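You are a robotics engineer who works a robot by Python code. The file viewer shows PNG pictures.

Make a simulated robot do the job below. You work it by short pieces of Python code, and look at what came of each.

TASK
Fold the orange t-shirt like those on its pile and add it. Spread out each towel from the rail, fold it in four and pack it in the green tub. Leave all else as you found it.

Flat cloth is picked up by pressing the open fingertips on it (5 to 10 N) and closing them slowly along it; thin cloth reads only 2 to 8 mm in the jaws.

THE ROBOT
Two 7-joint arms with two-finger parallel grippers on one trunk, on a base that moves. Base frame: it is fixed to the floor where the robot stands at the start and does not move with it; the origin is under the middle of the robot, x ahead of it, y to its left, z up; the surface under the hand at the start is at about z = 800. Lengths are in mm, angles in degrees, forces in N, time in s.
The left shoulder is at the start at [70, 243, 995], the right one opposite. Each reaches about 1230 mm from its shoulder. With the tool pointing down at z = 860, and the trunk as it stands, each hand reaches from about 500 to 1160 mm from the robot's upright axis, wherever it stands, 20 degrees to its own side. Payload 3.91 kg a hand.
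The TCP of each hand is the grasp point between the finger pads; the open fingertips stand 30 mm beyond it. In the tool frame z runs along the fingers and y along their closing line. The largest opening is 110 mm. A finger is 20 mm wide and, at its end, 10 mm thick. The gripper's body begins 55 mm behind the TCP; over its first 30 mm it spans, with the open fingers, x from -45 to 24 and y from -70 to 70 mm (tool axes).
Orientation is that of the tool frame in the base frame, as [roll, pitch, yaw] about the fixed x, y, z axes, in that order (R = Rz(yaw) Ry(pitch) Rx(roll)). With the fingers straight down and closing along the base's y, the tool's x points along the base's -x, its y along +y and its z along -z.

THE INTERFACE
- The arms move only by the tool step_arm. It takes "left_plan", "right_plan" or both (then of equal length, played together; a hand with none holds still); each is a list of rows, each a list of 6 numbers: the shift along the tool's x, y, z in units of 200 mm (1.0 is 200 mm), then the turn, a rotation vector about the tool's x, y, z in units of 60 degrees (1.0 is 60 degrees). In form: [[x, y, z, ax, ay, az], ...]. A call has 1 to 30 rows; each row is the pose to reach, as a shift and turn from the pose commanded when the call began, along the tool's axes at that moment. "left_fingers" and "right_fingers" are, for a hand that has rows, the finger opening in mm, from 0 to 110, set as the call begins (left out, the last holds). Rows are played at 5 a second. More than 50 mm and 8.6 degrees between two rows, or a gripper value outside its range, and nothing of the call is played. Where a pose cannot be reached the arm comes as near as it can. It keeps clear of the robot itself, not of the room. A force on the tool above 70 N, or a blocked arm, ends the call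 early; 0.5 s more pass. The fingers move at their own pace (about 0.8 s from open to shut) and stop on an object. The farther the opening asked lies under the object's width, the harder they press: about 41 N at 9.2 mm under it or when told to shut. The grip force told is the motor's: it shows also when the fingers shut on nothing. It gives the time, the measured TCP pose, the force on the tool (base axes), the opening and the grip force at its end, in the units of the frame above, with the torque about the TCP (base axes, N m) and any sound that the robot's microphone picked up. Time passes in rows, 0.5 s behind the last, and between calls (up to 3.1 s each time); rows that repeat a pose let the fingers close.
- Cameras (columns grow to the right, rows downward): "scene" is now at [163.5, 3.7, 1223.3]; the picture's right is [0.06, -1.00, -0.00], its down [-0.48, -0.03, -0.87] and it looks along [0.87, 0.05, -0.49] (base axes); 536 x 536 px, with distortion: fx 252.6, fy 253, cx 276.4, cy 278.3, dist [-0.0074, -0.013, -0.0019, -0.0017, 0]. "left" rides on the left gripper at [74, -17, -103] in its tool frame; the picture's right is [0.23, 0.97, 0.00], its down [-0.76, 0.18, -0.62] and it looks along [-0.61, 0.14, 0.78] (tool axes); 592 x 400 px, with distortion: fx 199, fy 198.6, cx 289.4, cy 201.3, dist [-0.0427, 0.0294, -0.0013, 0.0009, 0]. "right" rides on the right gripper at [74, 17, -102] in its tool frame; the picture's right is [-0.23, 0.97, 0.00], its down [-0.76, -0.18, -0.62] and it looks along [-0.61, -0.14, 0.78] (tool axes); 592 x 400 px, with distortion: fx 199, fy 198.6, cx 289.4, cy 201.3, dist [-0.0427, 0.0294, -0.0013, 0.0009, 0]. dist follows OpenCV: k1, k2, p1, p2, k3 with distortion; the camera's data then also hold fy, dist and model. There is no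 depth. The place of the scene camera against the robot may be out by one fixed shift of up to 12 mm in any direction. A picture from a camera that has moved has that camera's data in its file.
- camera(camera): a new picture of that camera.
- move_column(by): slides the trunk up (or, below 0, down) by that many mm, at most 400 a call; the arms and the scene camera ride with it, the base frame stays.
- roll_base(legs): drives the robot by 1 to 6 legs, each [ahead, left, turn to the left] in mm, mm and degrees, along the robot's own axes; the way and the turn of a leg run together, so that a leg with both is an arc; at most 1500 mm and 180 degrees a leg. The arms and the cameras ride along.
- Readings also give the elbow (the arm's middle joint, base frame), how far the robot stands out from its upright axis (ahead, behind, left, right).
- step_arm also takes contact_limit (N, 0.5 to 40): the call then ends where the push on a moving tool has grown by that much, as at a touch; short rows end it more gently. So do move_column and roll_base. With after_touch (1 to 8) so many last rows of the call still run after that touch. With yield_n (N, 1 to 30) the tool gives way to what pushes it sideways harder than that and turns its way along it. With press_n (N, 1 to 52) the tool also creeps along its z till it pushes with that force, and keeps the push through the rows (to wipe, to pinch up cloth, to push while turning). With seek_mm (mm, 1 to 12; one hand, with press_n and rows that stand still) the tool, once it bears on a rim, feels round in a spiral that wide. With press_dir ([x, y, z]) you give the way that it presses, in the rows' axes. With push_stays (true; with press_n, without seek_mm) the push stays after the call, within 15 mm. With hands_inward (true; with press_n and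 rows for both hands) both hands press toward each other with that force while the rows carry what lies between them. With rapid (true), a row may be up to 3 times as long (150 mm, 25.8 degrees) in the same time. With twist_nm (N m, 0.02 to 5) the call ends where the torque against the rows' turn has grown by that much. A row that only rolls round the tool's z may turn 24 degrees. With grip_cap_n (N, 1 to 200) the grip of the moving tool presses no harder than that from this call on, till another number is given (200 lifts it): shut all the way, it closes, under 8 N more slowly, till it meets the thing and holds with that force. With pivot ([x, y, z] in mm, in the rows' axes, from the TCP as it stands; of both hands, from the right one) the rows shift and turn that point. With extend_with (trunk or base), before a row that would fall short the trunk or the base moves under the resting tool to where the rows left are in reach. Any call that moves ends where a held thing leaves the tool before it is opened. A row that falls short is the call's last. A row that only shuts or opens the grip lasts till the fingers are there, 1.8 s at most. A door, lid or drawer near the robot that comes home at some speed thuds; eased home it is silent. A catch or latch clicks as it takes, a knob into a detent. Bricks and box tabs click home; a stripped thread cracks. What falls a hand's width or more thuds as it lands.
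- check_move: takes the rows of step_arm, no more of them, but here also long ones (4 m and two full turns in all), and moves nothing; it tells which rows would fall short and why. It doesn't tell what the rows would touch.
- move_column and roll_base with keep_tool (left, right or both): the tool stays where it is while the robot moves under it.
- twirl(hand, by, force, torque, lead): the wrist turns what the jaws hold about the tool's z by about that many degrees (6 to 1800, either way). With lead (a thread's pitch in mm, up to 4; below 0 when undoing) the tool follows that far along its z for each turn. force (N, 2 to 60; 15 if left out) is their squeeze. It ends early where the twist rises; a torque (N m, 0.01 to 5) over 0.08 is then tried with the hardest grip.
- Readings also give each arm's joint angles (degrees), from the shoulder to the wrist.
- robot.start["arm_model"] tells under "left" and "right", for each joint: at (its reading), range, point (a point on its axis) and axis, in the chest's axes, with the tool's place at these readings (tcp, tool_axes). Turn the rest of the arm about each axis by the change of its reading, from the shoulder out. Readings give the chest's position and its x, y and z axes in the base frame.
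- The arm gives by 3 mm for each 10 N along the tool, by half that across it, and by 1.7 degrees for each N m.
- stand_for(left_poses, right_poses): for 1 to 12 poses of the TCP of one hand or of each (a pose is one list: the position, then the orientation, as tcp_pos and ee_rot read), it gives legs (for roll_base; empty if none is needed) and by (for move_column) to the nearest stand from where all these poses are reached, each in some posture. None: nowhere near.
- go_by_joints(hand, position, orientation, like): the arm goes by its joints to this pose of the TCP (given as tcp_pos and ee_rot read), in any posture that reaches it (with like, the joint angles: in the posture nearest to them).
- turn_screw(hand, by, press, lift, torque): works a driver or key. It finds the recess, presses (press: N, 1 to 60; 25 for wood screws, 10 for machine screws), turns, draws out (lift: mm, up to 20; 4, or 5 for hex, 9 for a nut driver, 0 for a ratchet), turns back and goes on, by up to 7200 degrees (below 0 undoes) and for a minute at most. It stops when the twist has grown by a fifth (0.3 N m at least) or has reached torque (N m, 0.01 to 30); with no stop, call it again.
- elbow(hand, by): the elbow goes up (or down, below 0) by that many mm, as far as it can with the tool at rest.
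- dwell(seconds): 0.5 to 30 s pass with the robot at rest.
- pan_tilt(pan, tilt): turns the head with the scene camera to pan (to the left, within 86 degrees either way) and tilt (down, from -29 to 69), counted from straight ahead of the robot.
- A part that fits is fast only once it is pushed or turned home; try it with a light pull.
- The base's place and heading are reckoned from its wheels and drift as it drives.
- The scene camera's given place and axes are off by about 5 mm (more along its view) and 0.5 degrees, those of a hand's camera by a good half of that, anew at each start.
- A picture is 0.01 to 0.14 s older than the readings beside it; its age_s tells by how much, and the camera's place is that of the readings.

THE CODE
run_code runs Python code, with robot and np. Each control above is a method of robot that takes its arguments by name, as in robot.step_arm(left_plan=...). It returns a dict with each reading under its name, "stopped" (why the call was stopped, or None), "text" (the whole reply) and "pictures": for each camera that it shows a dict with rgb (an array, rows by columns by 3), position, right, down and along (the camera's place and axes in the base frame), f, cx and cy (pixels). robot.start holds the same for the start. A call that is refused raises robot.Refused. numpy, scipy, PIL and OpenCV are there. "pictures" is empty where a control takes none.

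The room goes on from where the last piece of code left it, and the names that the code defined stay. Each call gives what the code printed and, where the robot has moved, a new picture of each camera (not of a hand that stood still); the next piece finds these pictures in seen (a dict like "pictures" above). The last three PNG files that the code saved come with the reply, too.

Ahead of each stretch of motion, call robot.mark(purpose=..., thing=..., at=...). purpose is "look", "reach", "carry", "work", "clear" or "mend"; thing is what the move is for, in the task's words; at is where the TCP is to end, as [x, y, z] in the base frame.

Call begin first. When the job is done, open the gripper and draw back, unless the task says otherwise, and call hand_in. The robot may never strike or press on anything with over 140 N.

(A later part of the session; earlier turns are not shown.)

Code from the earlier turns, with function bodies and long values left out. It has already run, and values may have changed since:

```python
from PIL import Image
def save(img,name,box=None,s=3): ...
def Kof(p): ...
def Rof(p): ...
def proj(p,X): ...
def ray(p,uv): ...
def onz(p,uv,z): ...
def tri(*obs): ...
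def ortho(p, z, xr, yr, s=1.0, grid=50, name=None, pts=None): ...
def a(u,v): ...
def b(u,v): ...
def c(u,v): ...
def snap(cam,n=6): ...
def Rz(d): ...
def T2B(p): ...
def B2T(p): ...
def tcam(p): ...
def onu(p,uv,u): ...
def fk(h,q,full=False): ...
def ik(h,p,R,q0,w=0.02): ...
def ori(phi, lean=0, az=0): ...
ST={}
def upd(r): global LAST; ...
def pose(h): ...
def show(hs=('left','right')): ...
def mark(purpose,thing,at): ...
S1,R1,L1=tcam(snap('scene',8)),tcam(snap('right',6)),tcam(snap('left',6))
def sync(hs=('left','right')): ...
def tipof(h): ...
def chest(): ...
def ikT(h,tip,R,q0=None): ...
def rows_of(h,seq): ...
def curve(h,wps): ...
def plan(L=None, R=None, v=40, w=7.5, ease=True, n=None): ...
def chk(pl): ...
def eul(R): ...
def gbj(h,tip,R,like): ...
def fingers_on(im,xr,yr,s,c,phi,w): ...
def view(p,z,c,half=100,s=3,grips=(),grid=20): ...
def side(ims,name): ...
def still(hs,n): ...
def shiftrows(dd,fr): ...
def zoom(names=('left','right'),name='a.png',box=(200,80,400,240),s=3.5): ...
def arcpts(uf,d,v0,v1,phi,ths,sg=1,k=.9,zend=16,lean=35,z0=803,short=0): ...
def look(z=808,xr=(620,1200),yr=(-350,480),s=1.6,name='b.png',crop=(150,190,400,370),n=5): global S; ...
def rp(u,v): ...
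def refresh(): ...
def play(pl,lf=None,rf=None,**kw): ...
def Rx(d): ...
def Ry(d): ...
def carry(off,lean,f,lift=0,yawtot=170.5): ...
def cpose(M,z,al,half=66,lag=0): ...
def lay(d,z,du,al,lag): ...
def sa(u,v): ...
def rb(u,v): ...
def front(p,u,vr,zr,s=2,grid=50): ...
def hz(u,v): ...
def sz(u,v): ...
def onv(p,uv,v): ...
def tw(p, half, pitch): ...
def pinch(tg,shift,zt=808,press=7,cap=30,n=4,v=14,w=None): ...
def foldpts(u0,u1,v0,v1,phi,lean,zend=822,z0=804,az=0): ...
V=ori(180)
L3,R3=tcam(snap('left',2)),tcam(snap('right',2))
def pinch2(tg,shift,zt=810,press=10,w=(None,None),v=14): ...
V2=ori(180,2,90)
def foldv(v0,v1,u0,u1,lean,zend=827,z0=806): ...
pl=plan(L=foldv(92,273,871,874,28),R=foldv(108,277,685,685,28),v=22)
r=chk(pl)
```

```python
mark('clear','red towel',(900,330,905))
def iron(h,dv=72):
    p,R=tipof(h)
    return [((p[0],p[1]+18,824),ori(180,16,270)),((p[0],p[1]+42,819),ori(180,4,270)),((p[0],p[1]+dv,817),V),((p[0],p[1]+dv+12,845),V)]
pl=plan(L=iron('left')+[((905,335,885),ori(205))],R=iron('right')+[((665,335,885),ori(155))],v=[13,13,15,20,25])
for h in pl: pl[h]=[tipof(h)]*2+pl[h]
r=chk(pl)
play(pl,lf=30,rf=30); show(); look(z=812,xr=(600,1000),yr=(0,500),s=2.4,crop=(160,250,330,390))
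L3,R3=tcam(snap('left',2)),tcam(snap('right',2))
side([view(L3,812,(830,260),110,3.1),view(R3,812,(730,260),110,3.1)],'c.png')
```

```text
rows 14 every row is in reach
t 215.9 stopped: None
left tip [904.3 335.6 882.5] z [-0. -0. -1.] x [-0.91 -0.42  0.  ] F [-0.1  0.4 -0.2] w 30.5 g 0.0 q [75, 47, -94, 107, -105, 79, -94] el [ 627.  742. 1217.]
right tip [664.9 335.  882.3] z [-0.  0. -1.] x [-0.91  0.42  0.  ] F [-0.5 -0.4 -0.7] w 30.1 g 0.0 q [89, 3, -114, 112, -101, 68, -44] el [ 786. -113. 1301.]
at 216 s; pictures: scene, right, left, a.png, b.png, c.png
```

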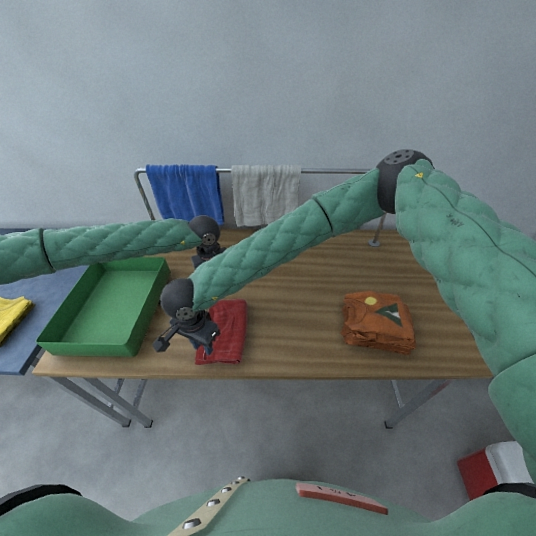

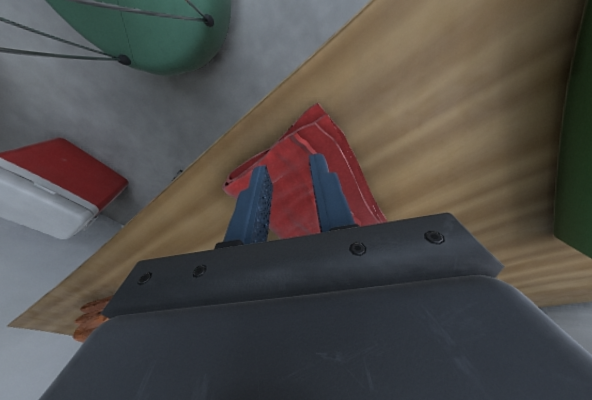

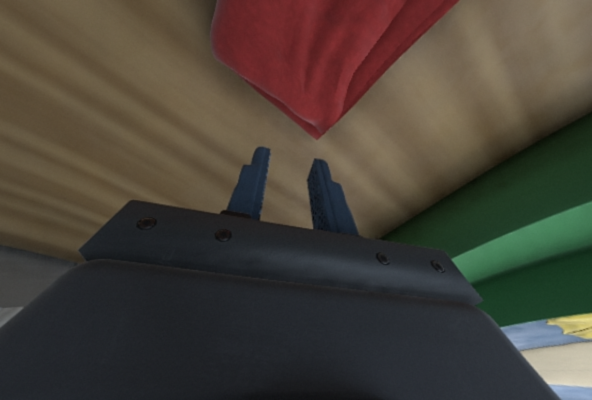

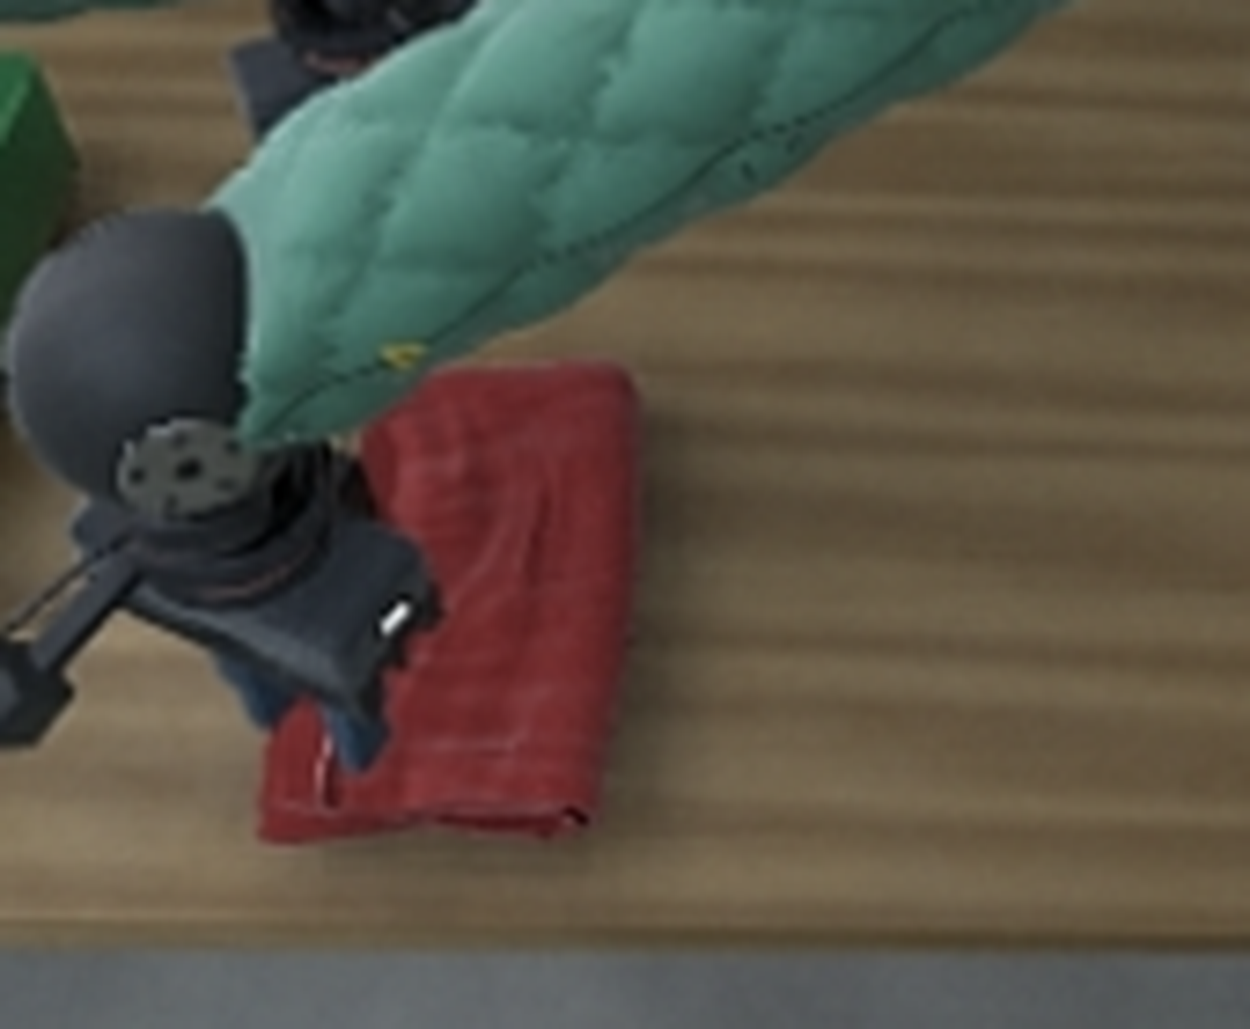

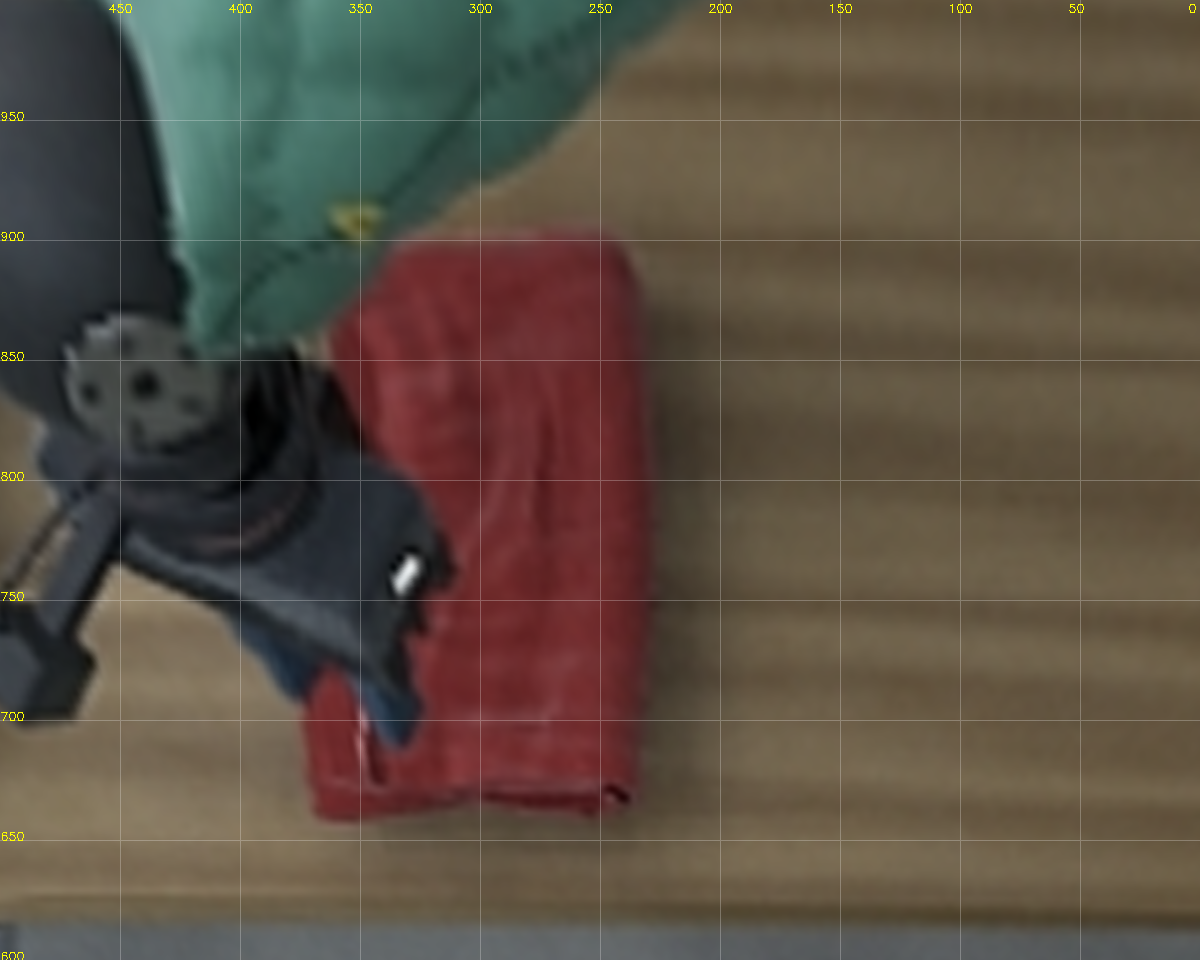

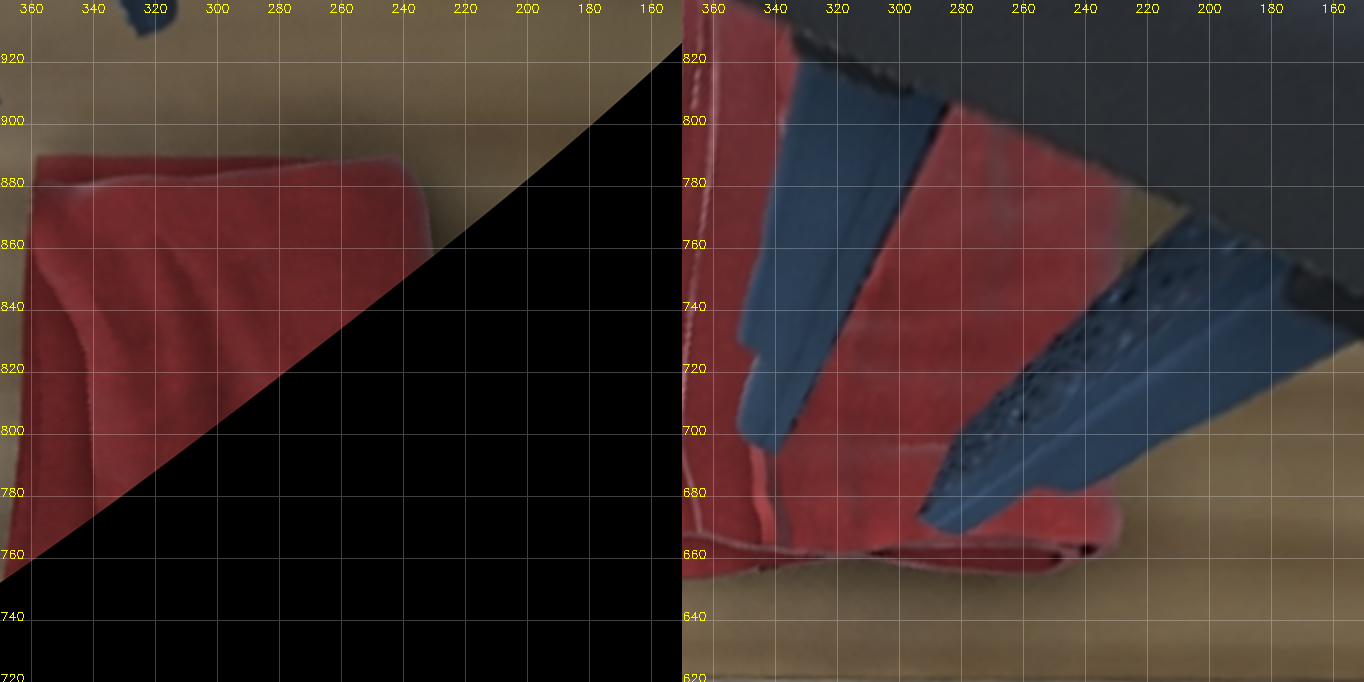

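```python
save(R3['rgb'],'a.png',(200,80,420,250),6); save(L3['rgb'],'b.png',(190,0,480,160),4.5)
```

```text
at 216 s; pictures: a.png, b.png
```

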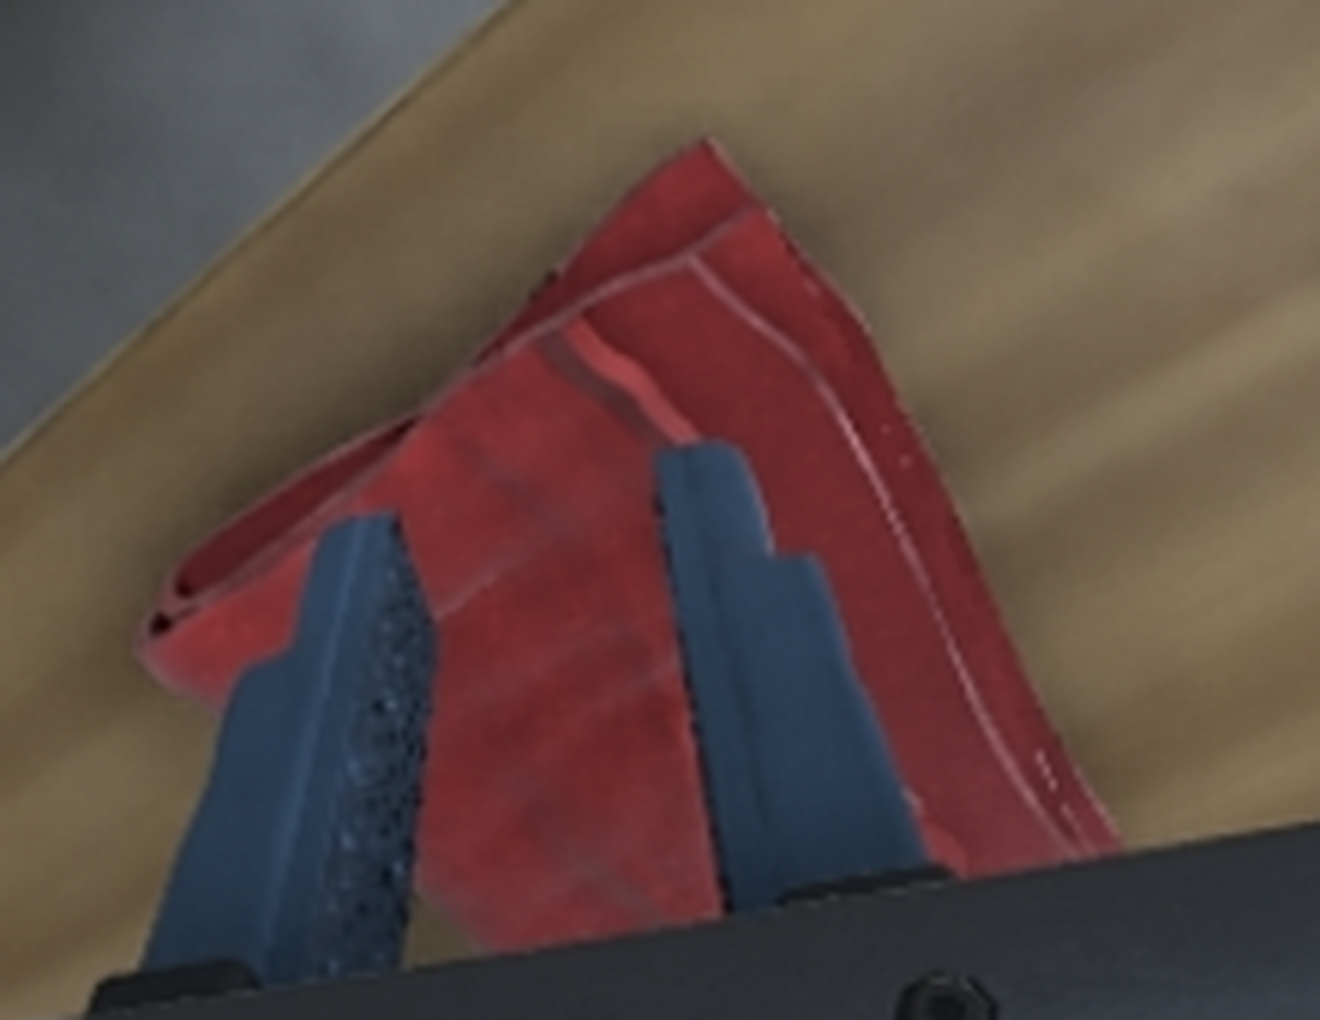

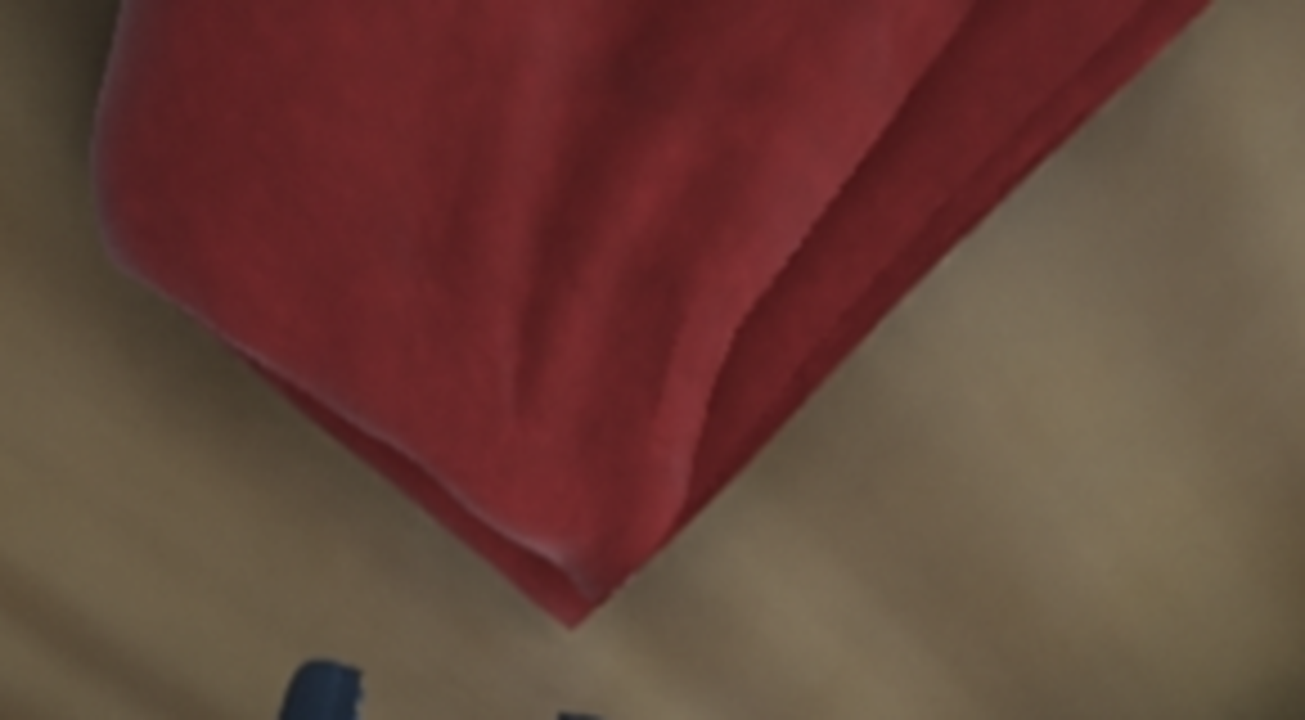

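```python
EL,ER=ori(270,7,180),ori(90,7,0)
mark('reach','red towel',(872,292,838))
pl=plan(L=[((872,293,845),EL)],R=[((674,295,845),ER)],v=25,w=8)
chk(pl); play(pl,lf=44,rf=44); show()
L3,R3,S=tcam(snap('left',2)),tcam(snap('right',2)),tcam(snap('scene',6))
side([view(L3,808,(860,290),80,4.2,[((872,293),270,44)]),view(R3,808,(690,300),80,4.2,[((674,295),90,44)])],'a.png')
side([ortho(p,880,(640,1100),(500,880),1.25,20) for p in (S,S1,L1)],'b.png')
side([ortho(p,804,(640,1100),(500,880),1.25,20) for p in (S,S1,L1)],'c.png')
```

```text
rows 10 every row is in reach
t 218.3 stopped: None
left tip [871.1 293.9 842.7] z [-0.12 -0.   -0.99] x [ 0. -1.  0.] F [0.  0.6 0. ] w 44.5 g 0.0 q [69, 44, -91, 105, -103, 83, -27] el [ 640.  714. 1170.]
right tip [673.9 295.5 842.2] z [ 0.12  0.   -0.99] x [-0.  1.  0.] F [-0.5 -0.4 -0.5] w 44.1 g 0.0 q [82, 8, -113, 116, -115, 75, 24] el [ 778. -159. 1232.]
at 218 s; pictures: scene, right, left, a.png, b.png, c.png
```

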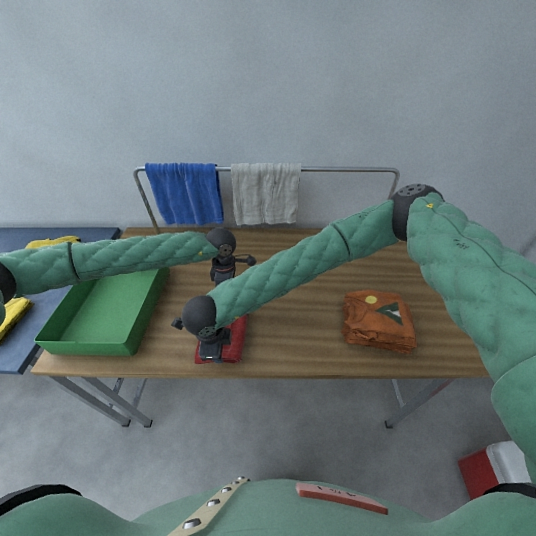

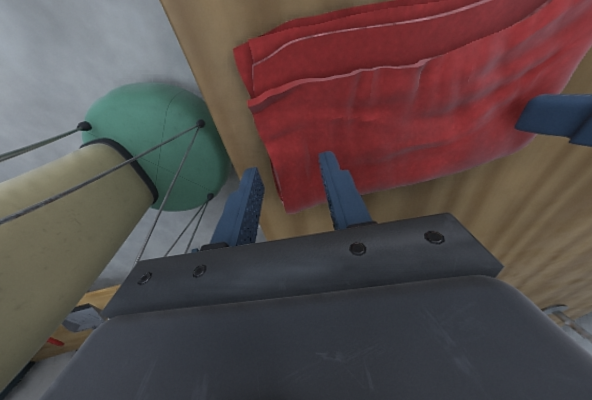

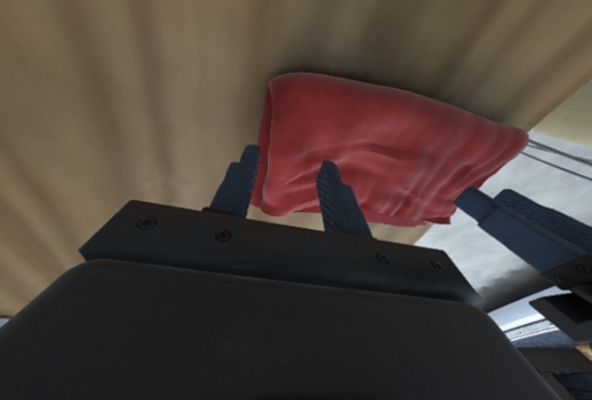

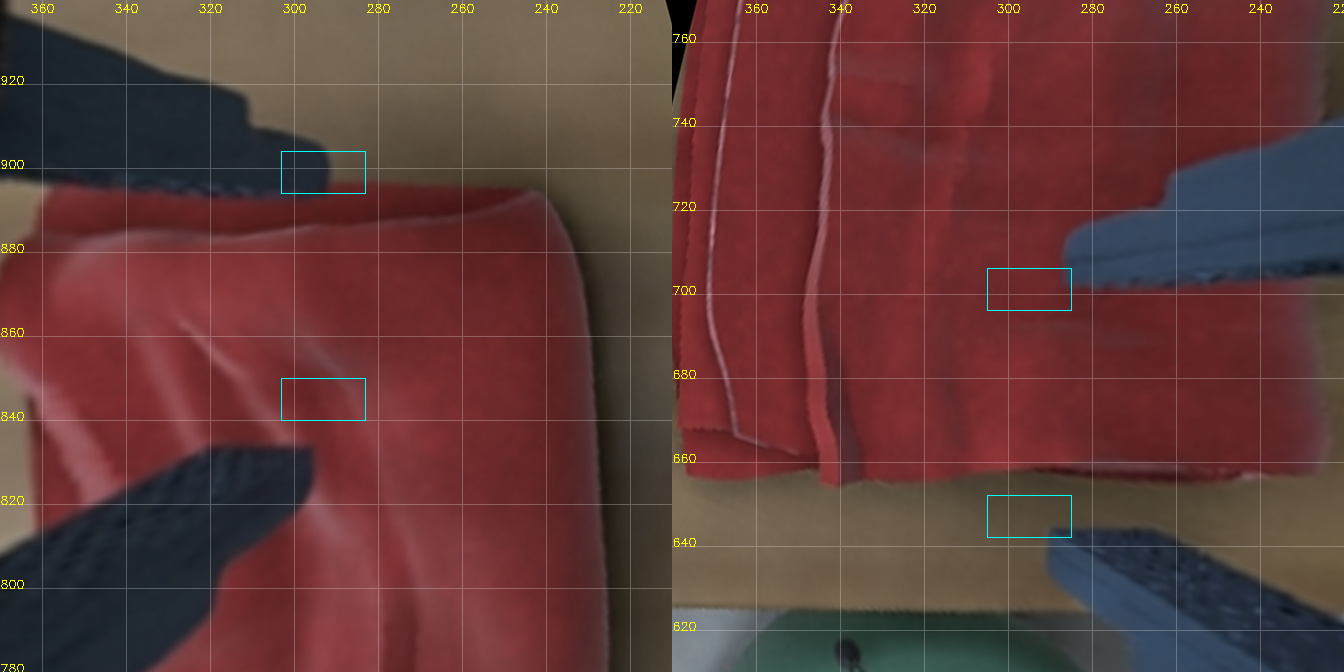

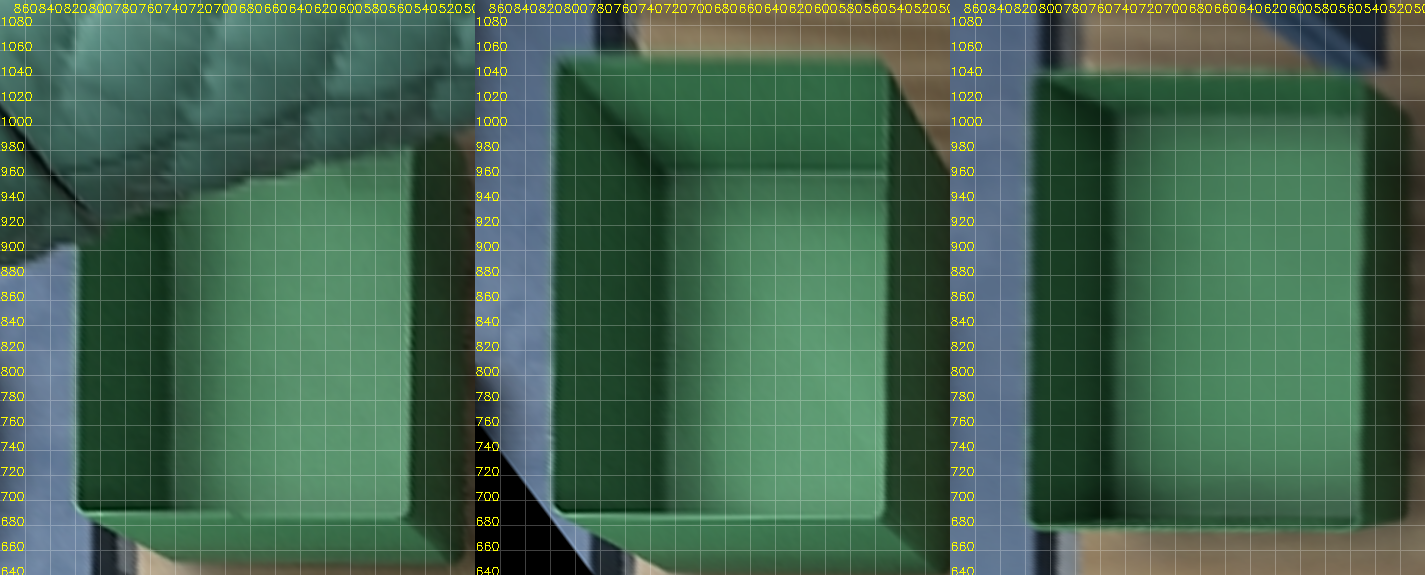

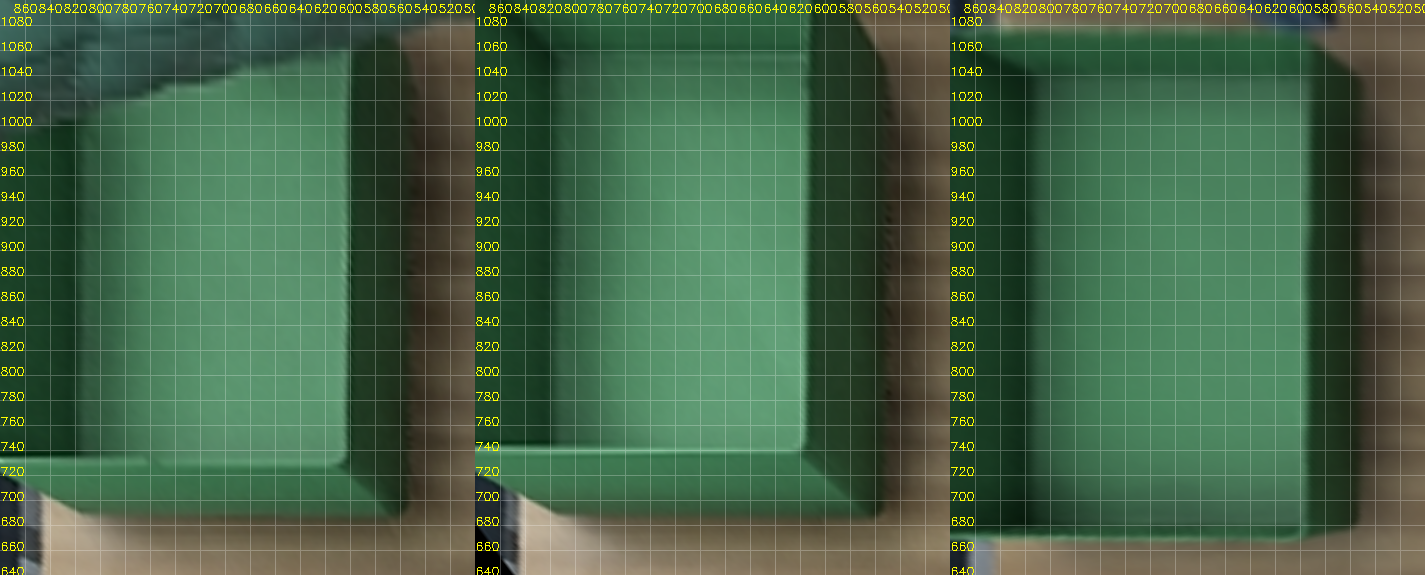

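```python
mark('work','red towel',(868,293,836))
pinch2({'left':(877,293,EL),'right':(677,295,ER)},{'left':(-10,0,0),'right':(10,0,0)},zt=812)
zoom(box=(170,40,430,240),s=2.7)
```

```text
t 220.7 stopped: None
left tip [875.9 293.1 808.1] z [-0.13  0.   -0.99] x [-0. -1. -0.] F [-1.5 -1.1  8.4] w 44.8 g 0.9 q [67, 42, -91, 102, -104, 81, -29] el [ 641.  705. 1154.]
right tip [676.6 295.5 807. ] z [ 0.13  0.   -0.99] x [-0.  1. -0.] F [-0.5 -0.6  8.5] w 44.2 g 0.4 q [80, 8, -115, 113, -118, 73, 23] el [ 775. -154. 1212.]
t 222.6 stopped: None
left tip [868.1 292.9 808.8] z [-0.13 -0.   -0.99] x [ 0. -1. -0.] F [-4.6  1.  12.9] w 23.9 g 6.1 q [67, 43, -92, 103, -105, 81, -28] el [ 638.  708. 1154.]
right tip [685.8 295.9 808. ] z [ 0.13  0.   -0.99] x [-0.  1.  0.] F [ 4.2 -1.2  9.3] w 23.5 g 5.1 q [80, 8, -115, 112, -118, 73, 23] el [ 775. -155. 1214.]
t 224.2 stopped: None
left tip [866.2 293.1 809.5] z [-0.13  0.   -0.99] x [ 0. -1. -0.] F [-2.3  1.8  8.9] w 13.4 g 23.2 q [67, 43, -91, 103, -104, 81, -28] el [ 638.  709. 1154.]
right tip [689.2 295.8 809.3] z [ 0.13  0.   -0.99] x [-0.  1.  0.] F [ 4.8 -0.4  8.5] w 9.2 g 25.9 q [80, 8, -115, 112, -118, 73, 22] el [ 775. -157. 1215.]
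at 224 s; pictures: scene, right, left, a.png
```

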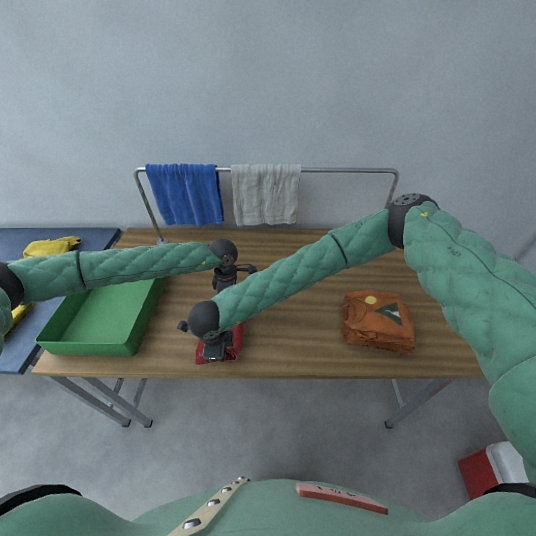

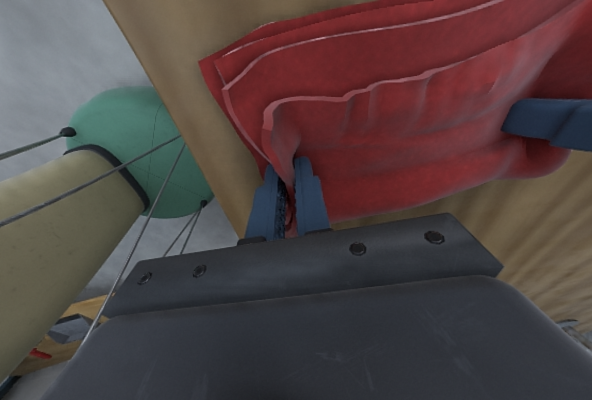

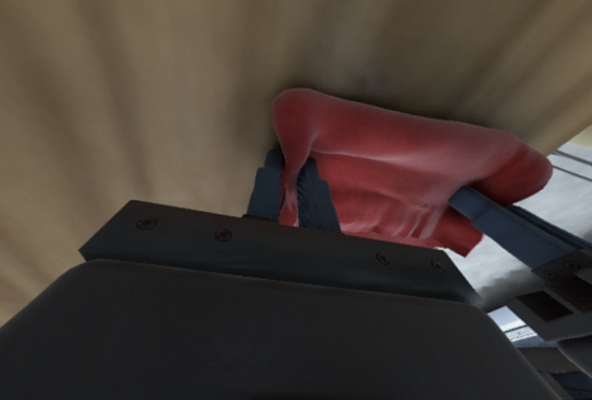

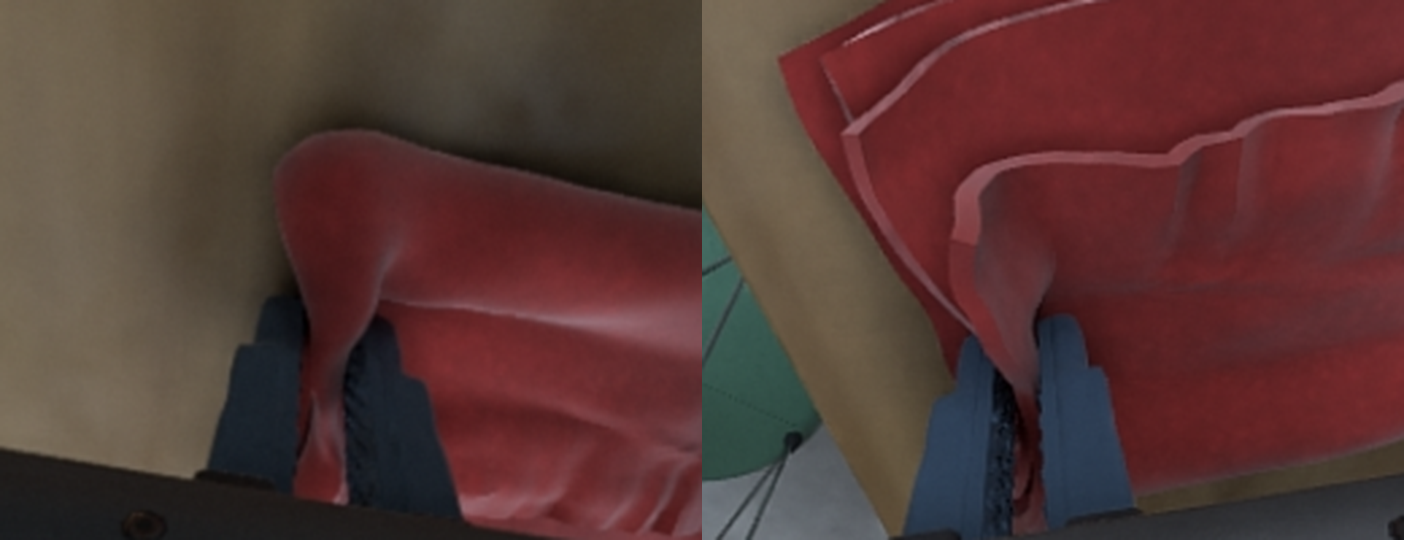

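```python
mark('carry','red towel',(975,775,840))
pl=plan(L=[((866,293,845),EL)],R=[((689,296,845),ER)],v=14)
play(pl); show()
save(snap('scene',4)['rgb'],'b.png',(170,270,280,380),9)
zoom(box=(150,0,450,240),s=2.4)
```

```text
t 225.7 stopped: None
left tip [864.8 293.4 841.7] z [-0.13 -0.   -0.99] x [ 0. -1. -0.] F [-3.1  0.6 -0.4] w 13.0 g 22.3 q [69, 44, -90, 106, -103, 83, -27] el [ 637.  716. 1168.]
right tip [687.7 295.3 841.1] z [ 0.13 -0.   -0.99] x [ 0.  1. -0.] F [ 2.5 -0.9 -0.7] w 8.4 g 27.1 q [82, 8, -113, 114, -115, 74, 22] el [ 778. -161. 1233.]
at 226 s; pictures: scene, right, left, b.png, a.png
```

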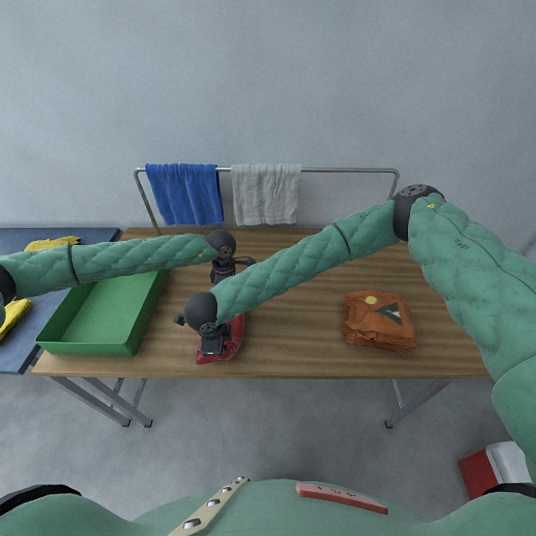

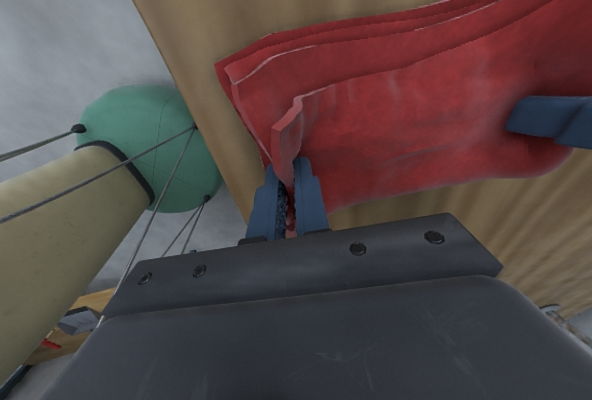

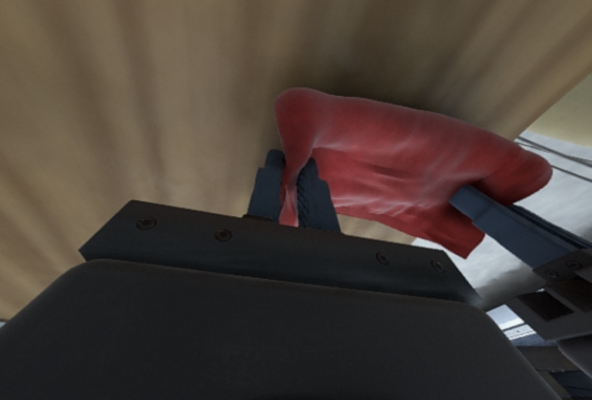

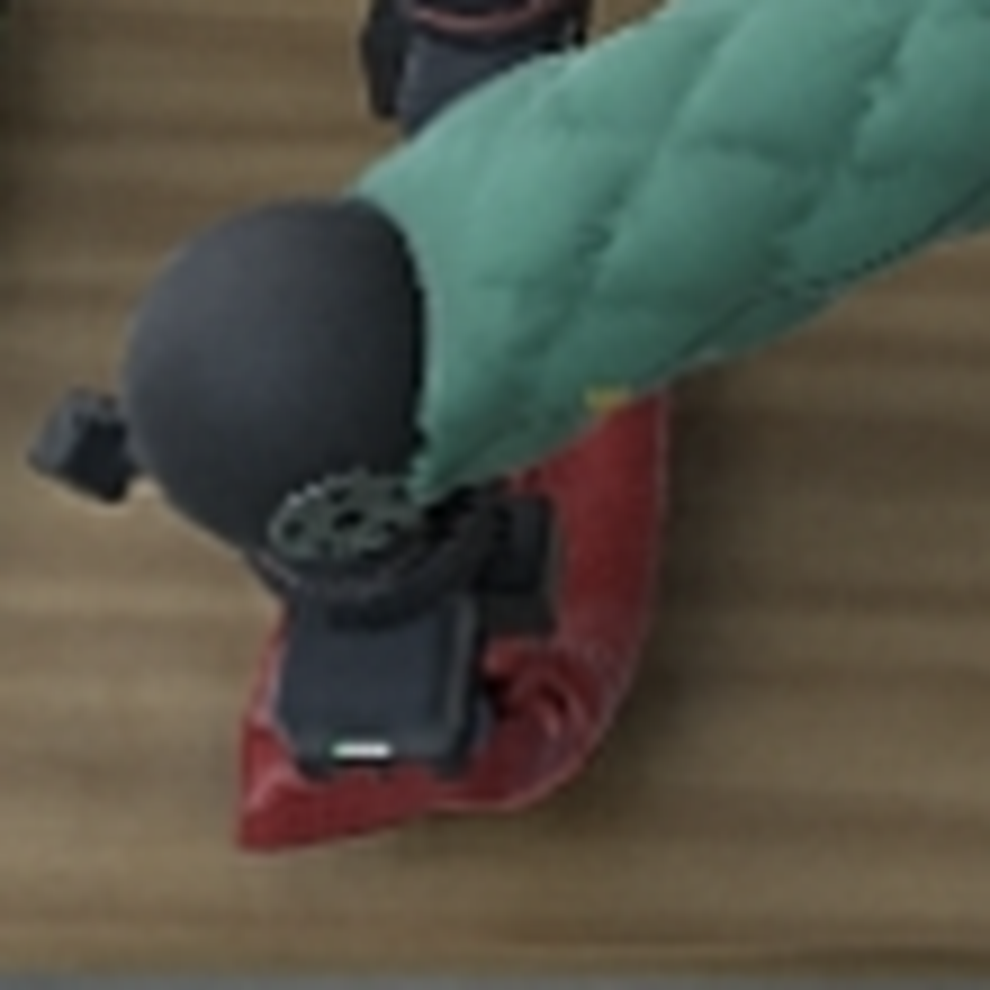

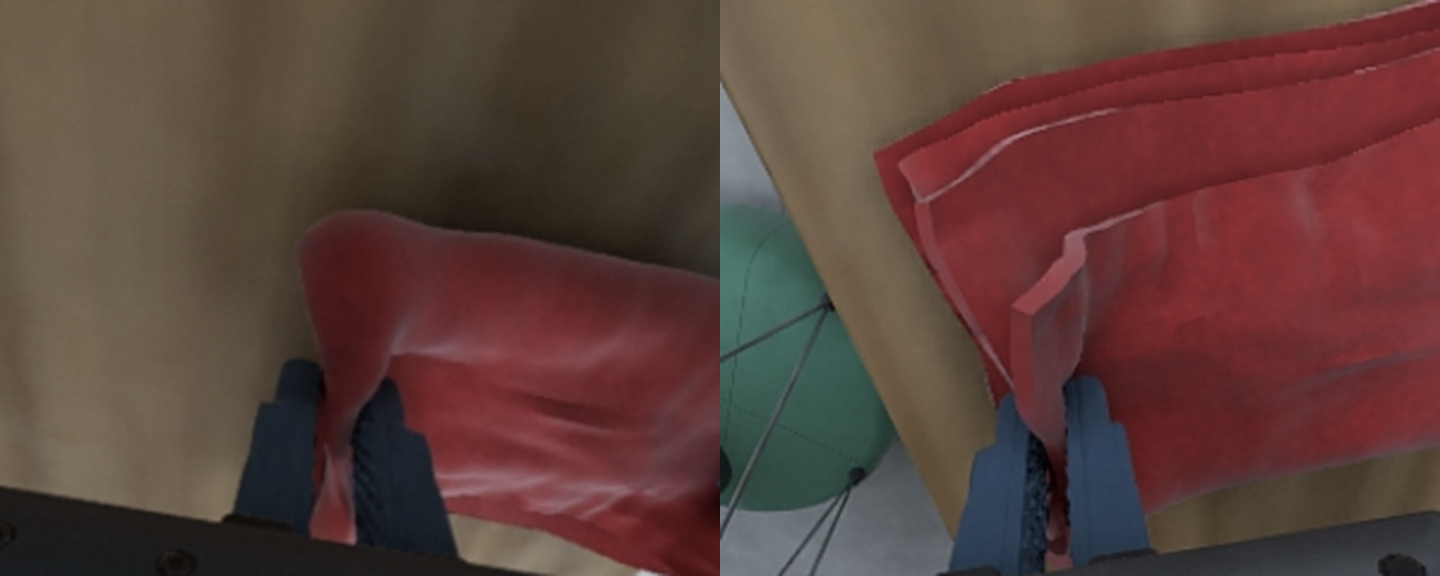

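```python
pl=plan(L=[((866,305,890),EL),((868,320,950),EL)],R=[((693,308,890),ER),((695,323,950),ER)],v=25)
play(pl); show()
save(snap('scene',4)['rgb'],'b.png',(150,240,280,380),8)
zoom(box=(130,0,470,260),s=2.1)
```

```text
t 227.3 stopped: None
left tip [867.6 320.6 947.2] z [-0.12  0.   -0.99] x [ 0. -1. -0.] F [-1.3  0.4 -0.6] w 12.9 g 21.3 q [74, 48, -86, 110, -97, 89, -27] el [ 625.  745. 1215.]
right tip [693.9 322.2 946.7] z [ 0.13  0.   -0.99] x [0. 1. 0.] F [ 1.  -0.5 -0.7] w 8.2 g 30.2 q [89, 7, -106, 116, -106, 78, 22] el [ 785. -148. 1297.]
at 229 s; pictures: scene, right, left, b.png, a.png
```

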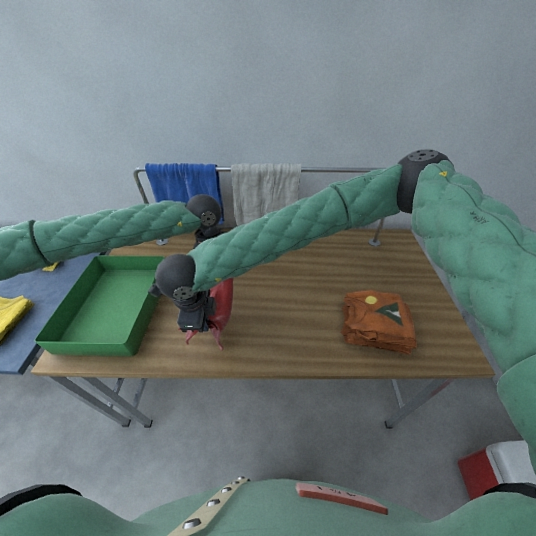

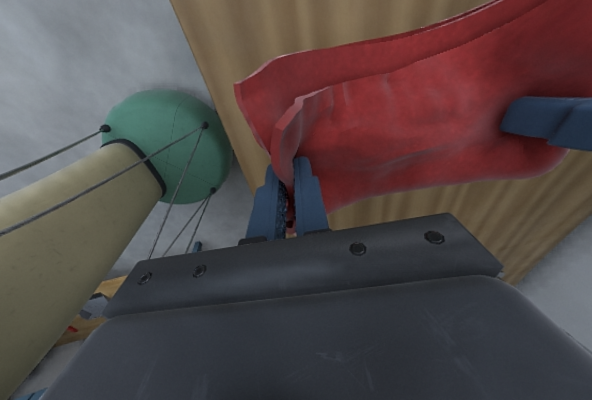

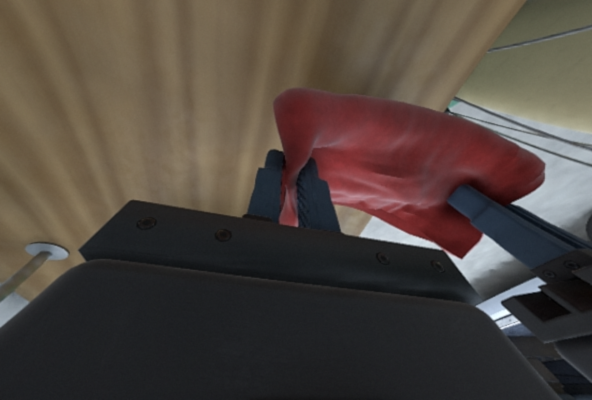

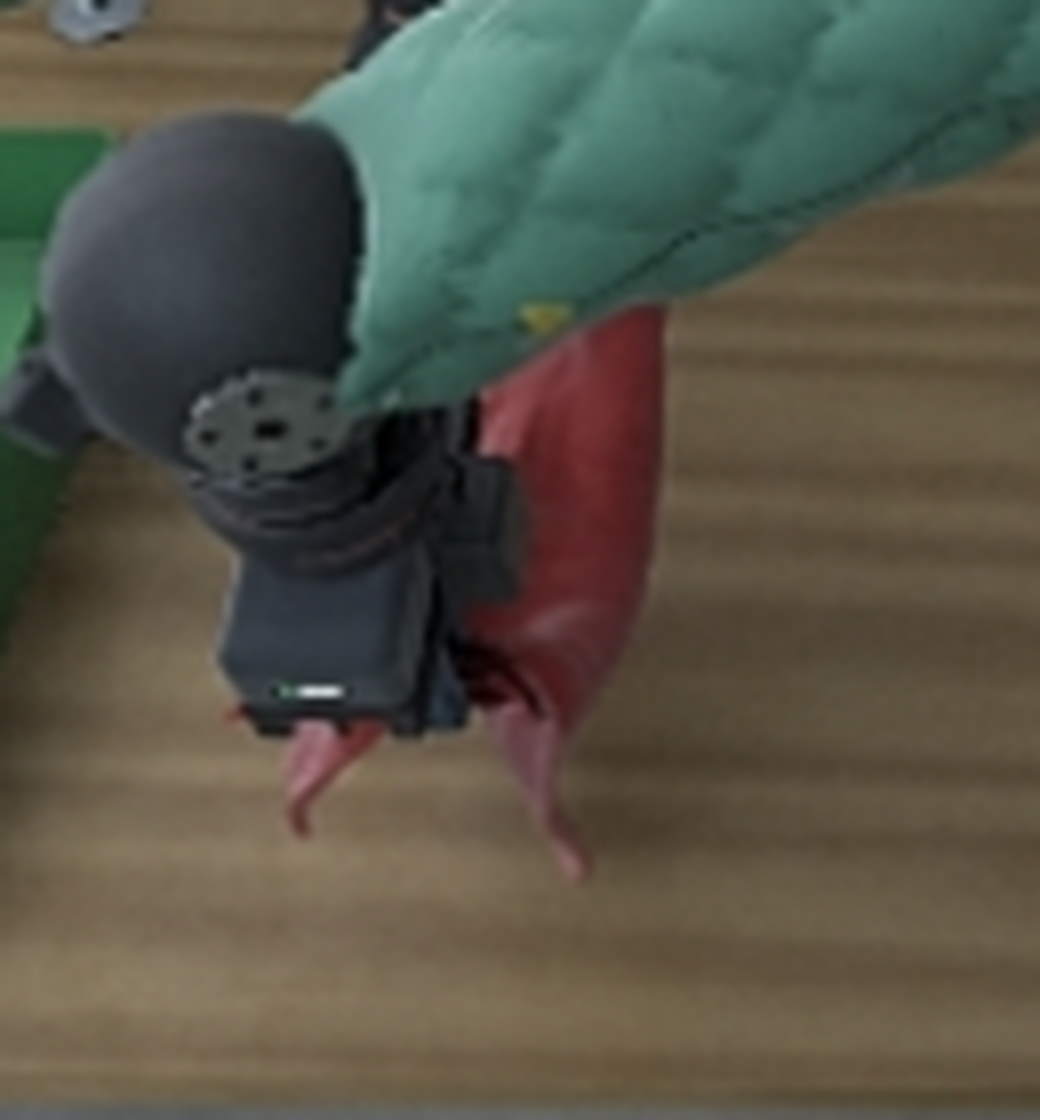

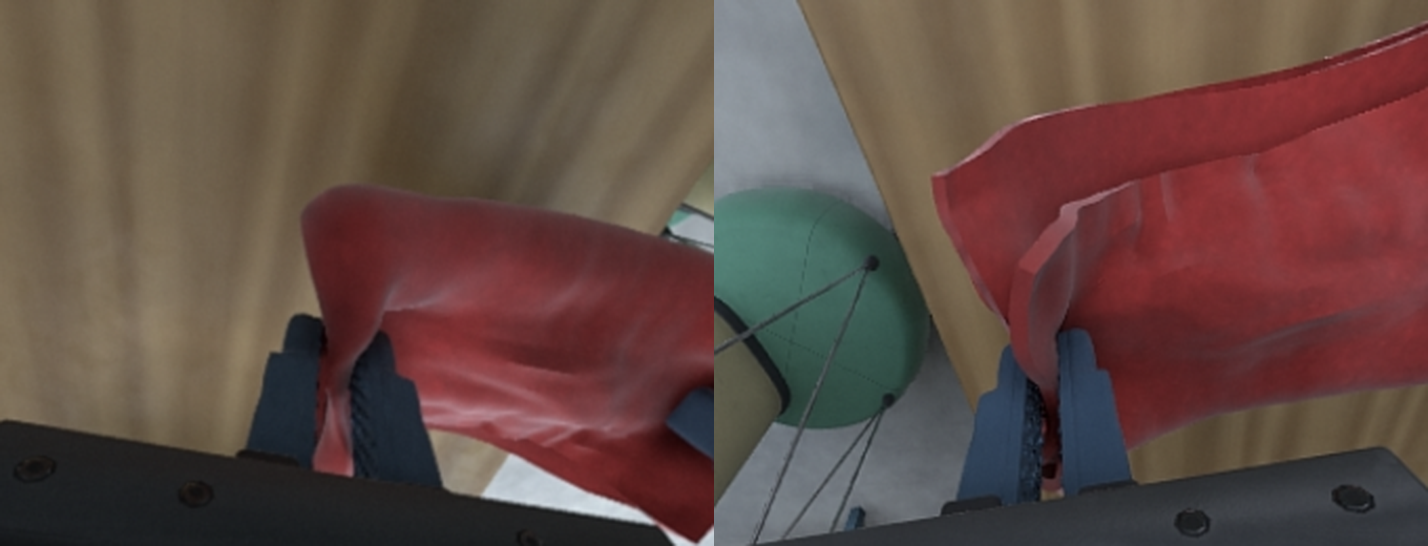

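```python
S,L3=tcam(snap('scene',2)),tcam(snap('left',2))
print('loose tip',onu(S,[(222,350),(187.5,344)],690).round(),onu(S,[(222,350),(187.5,344)],670).round(),tri((S,(222,350)),(L3,(462,258))))
def hamm(M,z,al,half=87,lean=7):
    Q=Rz(al); M=np.array([M[0],M[1],z],float)
    return (M+Q@np.array([half,0,0]),Q@ori(270,lean,180)),(M+Q@np.array([-half,0,0]),Q@ori(90,lean,0))
W=[hamm((800,340),1000,8),hamm((830,365),1040,25)]
play(plan(L=[w[0] for w in W],R=[w[1] for w in W],v=28))
r=upd(robot.roll_base(legs=[[-50,200,0]])); sync(); show(); print(B2T([*ST['robot x, y, heading'][:2],0]),ST['robot x, y, heading'])
S2=tcam(snap('scene',6))
side([ortho(p,880,(640,1100),(500,880),1.6,50) for p in (S2,S1)],'a.png')
Image.fromarray(np.concatenate([front(p,1215,(-350,680),(850,1180),1.35) for p in (S2,S1)],0)).save('b.png')
```

```text
loose tip [[690. 289. 833.]
 [690. 381. 869.]] [[670. 280. 871.]
 [670. 367. 905.]] (array([656.4, 318.4, 958.8]), [61.1, 61.1])
t 233.1 stopped: None
left tip [ 858.8  607.8 1037. ] z [-0.11 -0.05 -0.99] x [ 0.42 -0.91  0.  ] F [-1.2 -0.3 -0.7] w 12.1 g 21.4 q [79, 54, -82, 107, -90, 92, -12] el [ 542.  991. 1258.]
right tip [ 700.8  533.7 1036.4] z [ 0.11  0.05 -0.99] x [-0.42  0.91  0.01] F [ 1.   0.1 -0.6] w 8.1 g 29.4 q [94, 10, -100, 113, -97, 78, -11] el [ 732.   29. 1354.]
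[126.8627873  334.16880943   0.        ] [207.0, 291.4, -15.2]
at 235 s; pictures: scene, right, left, a.png, b.png
```

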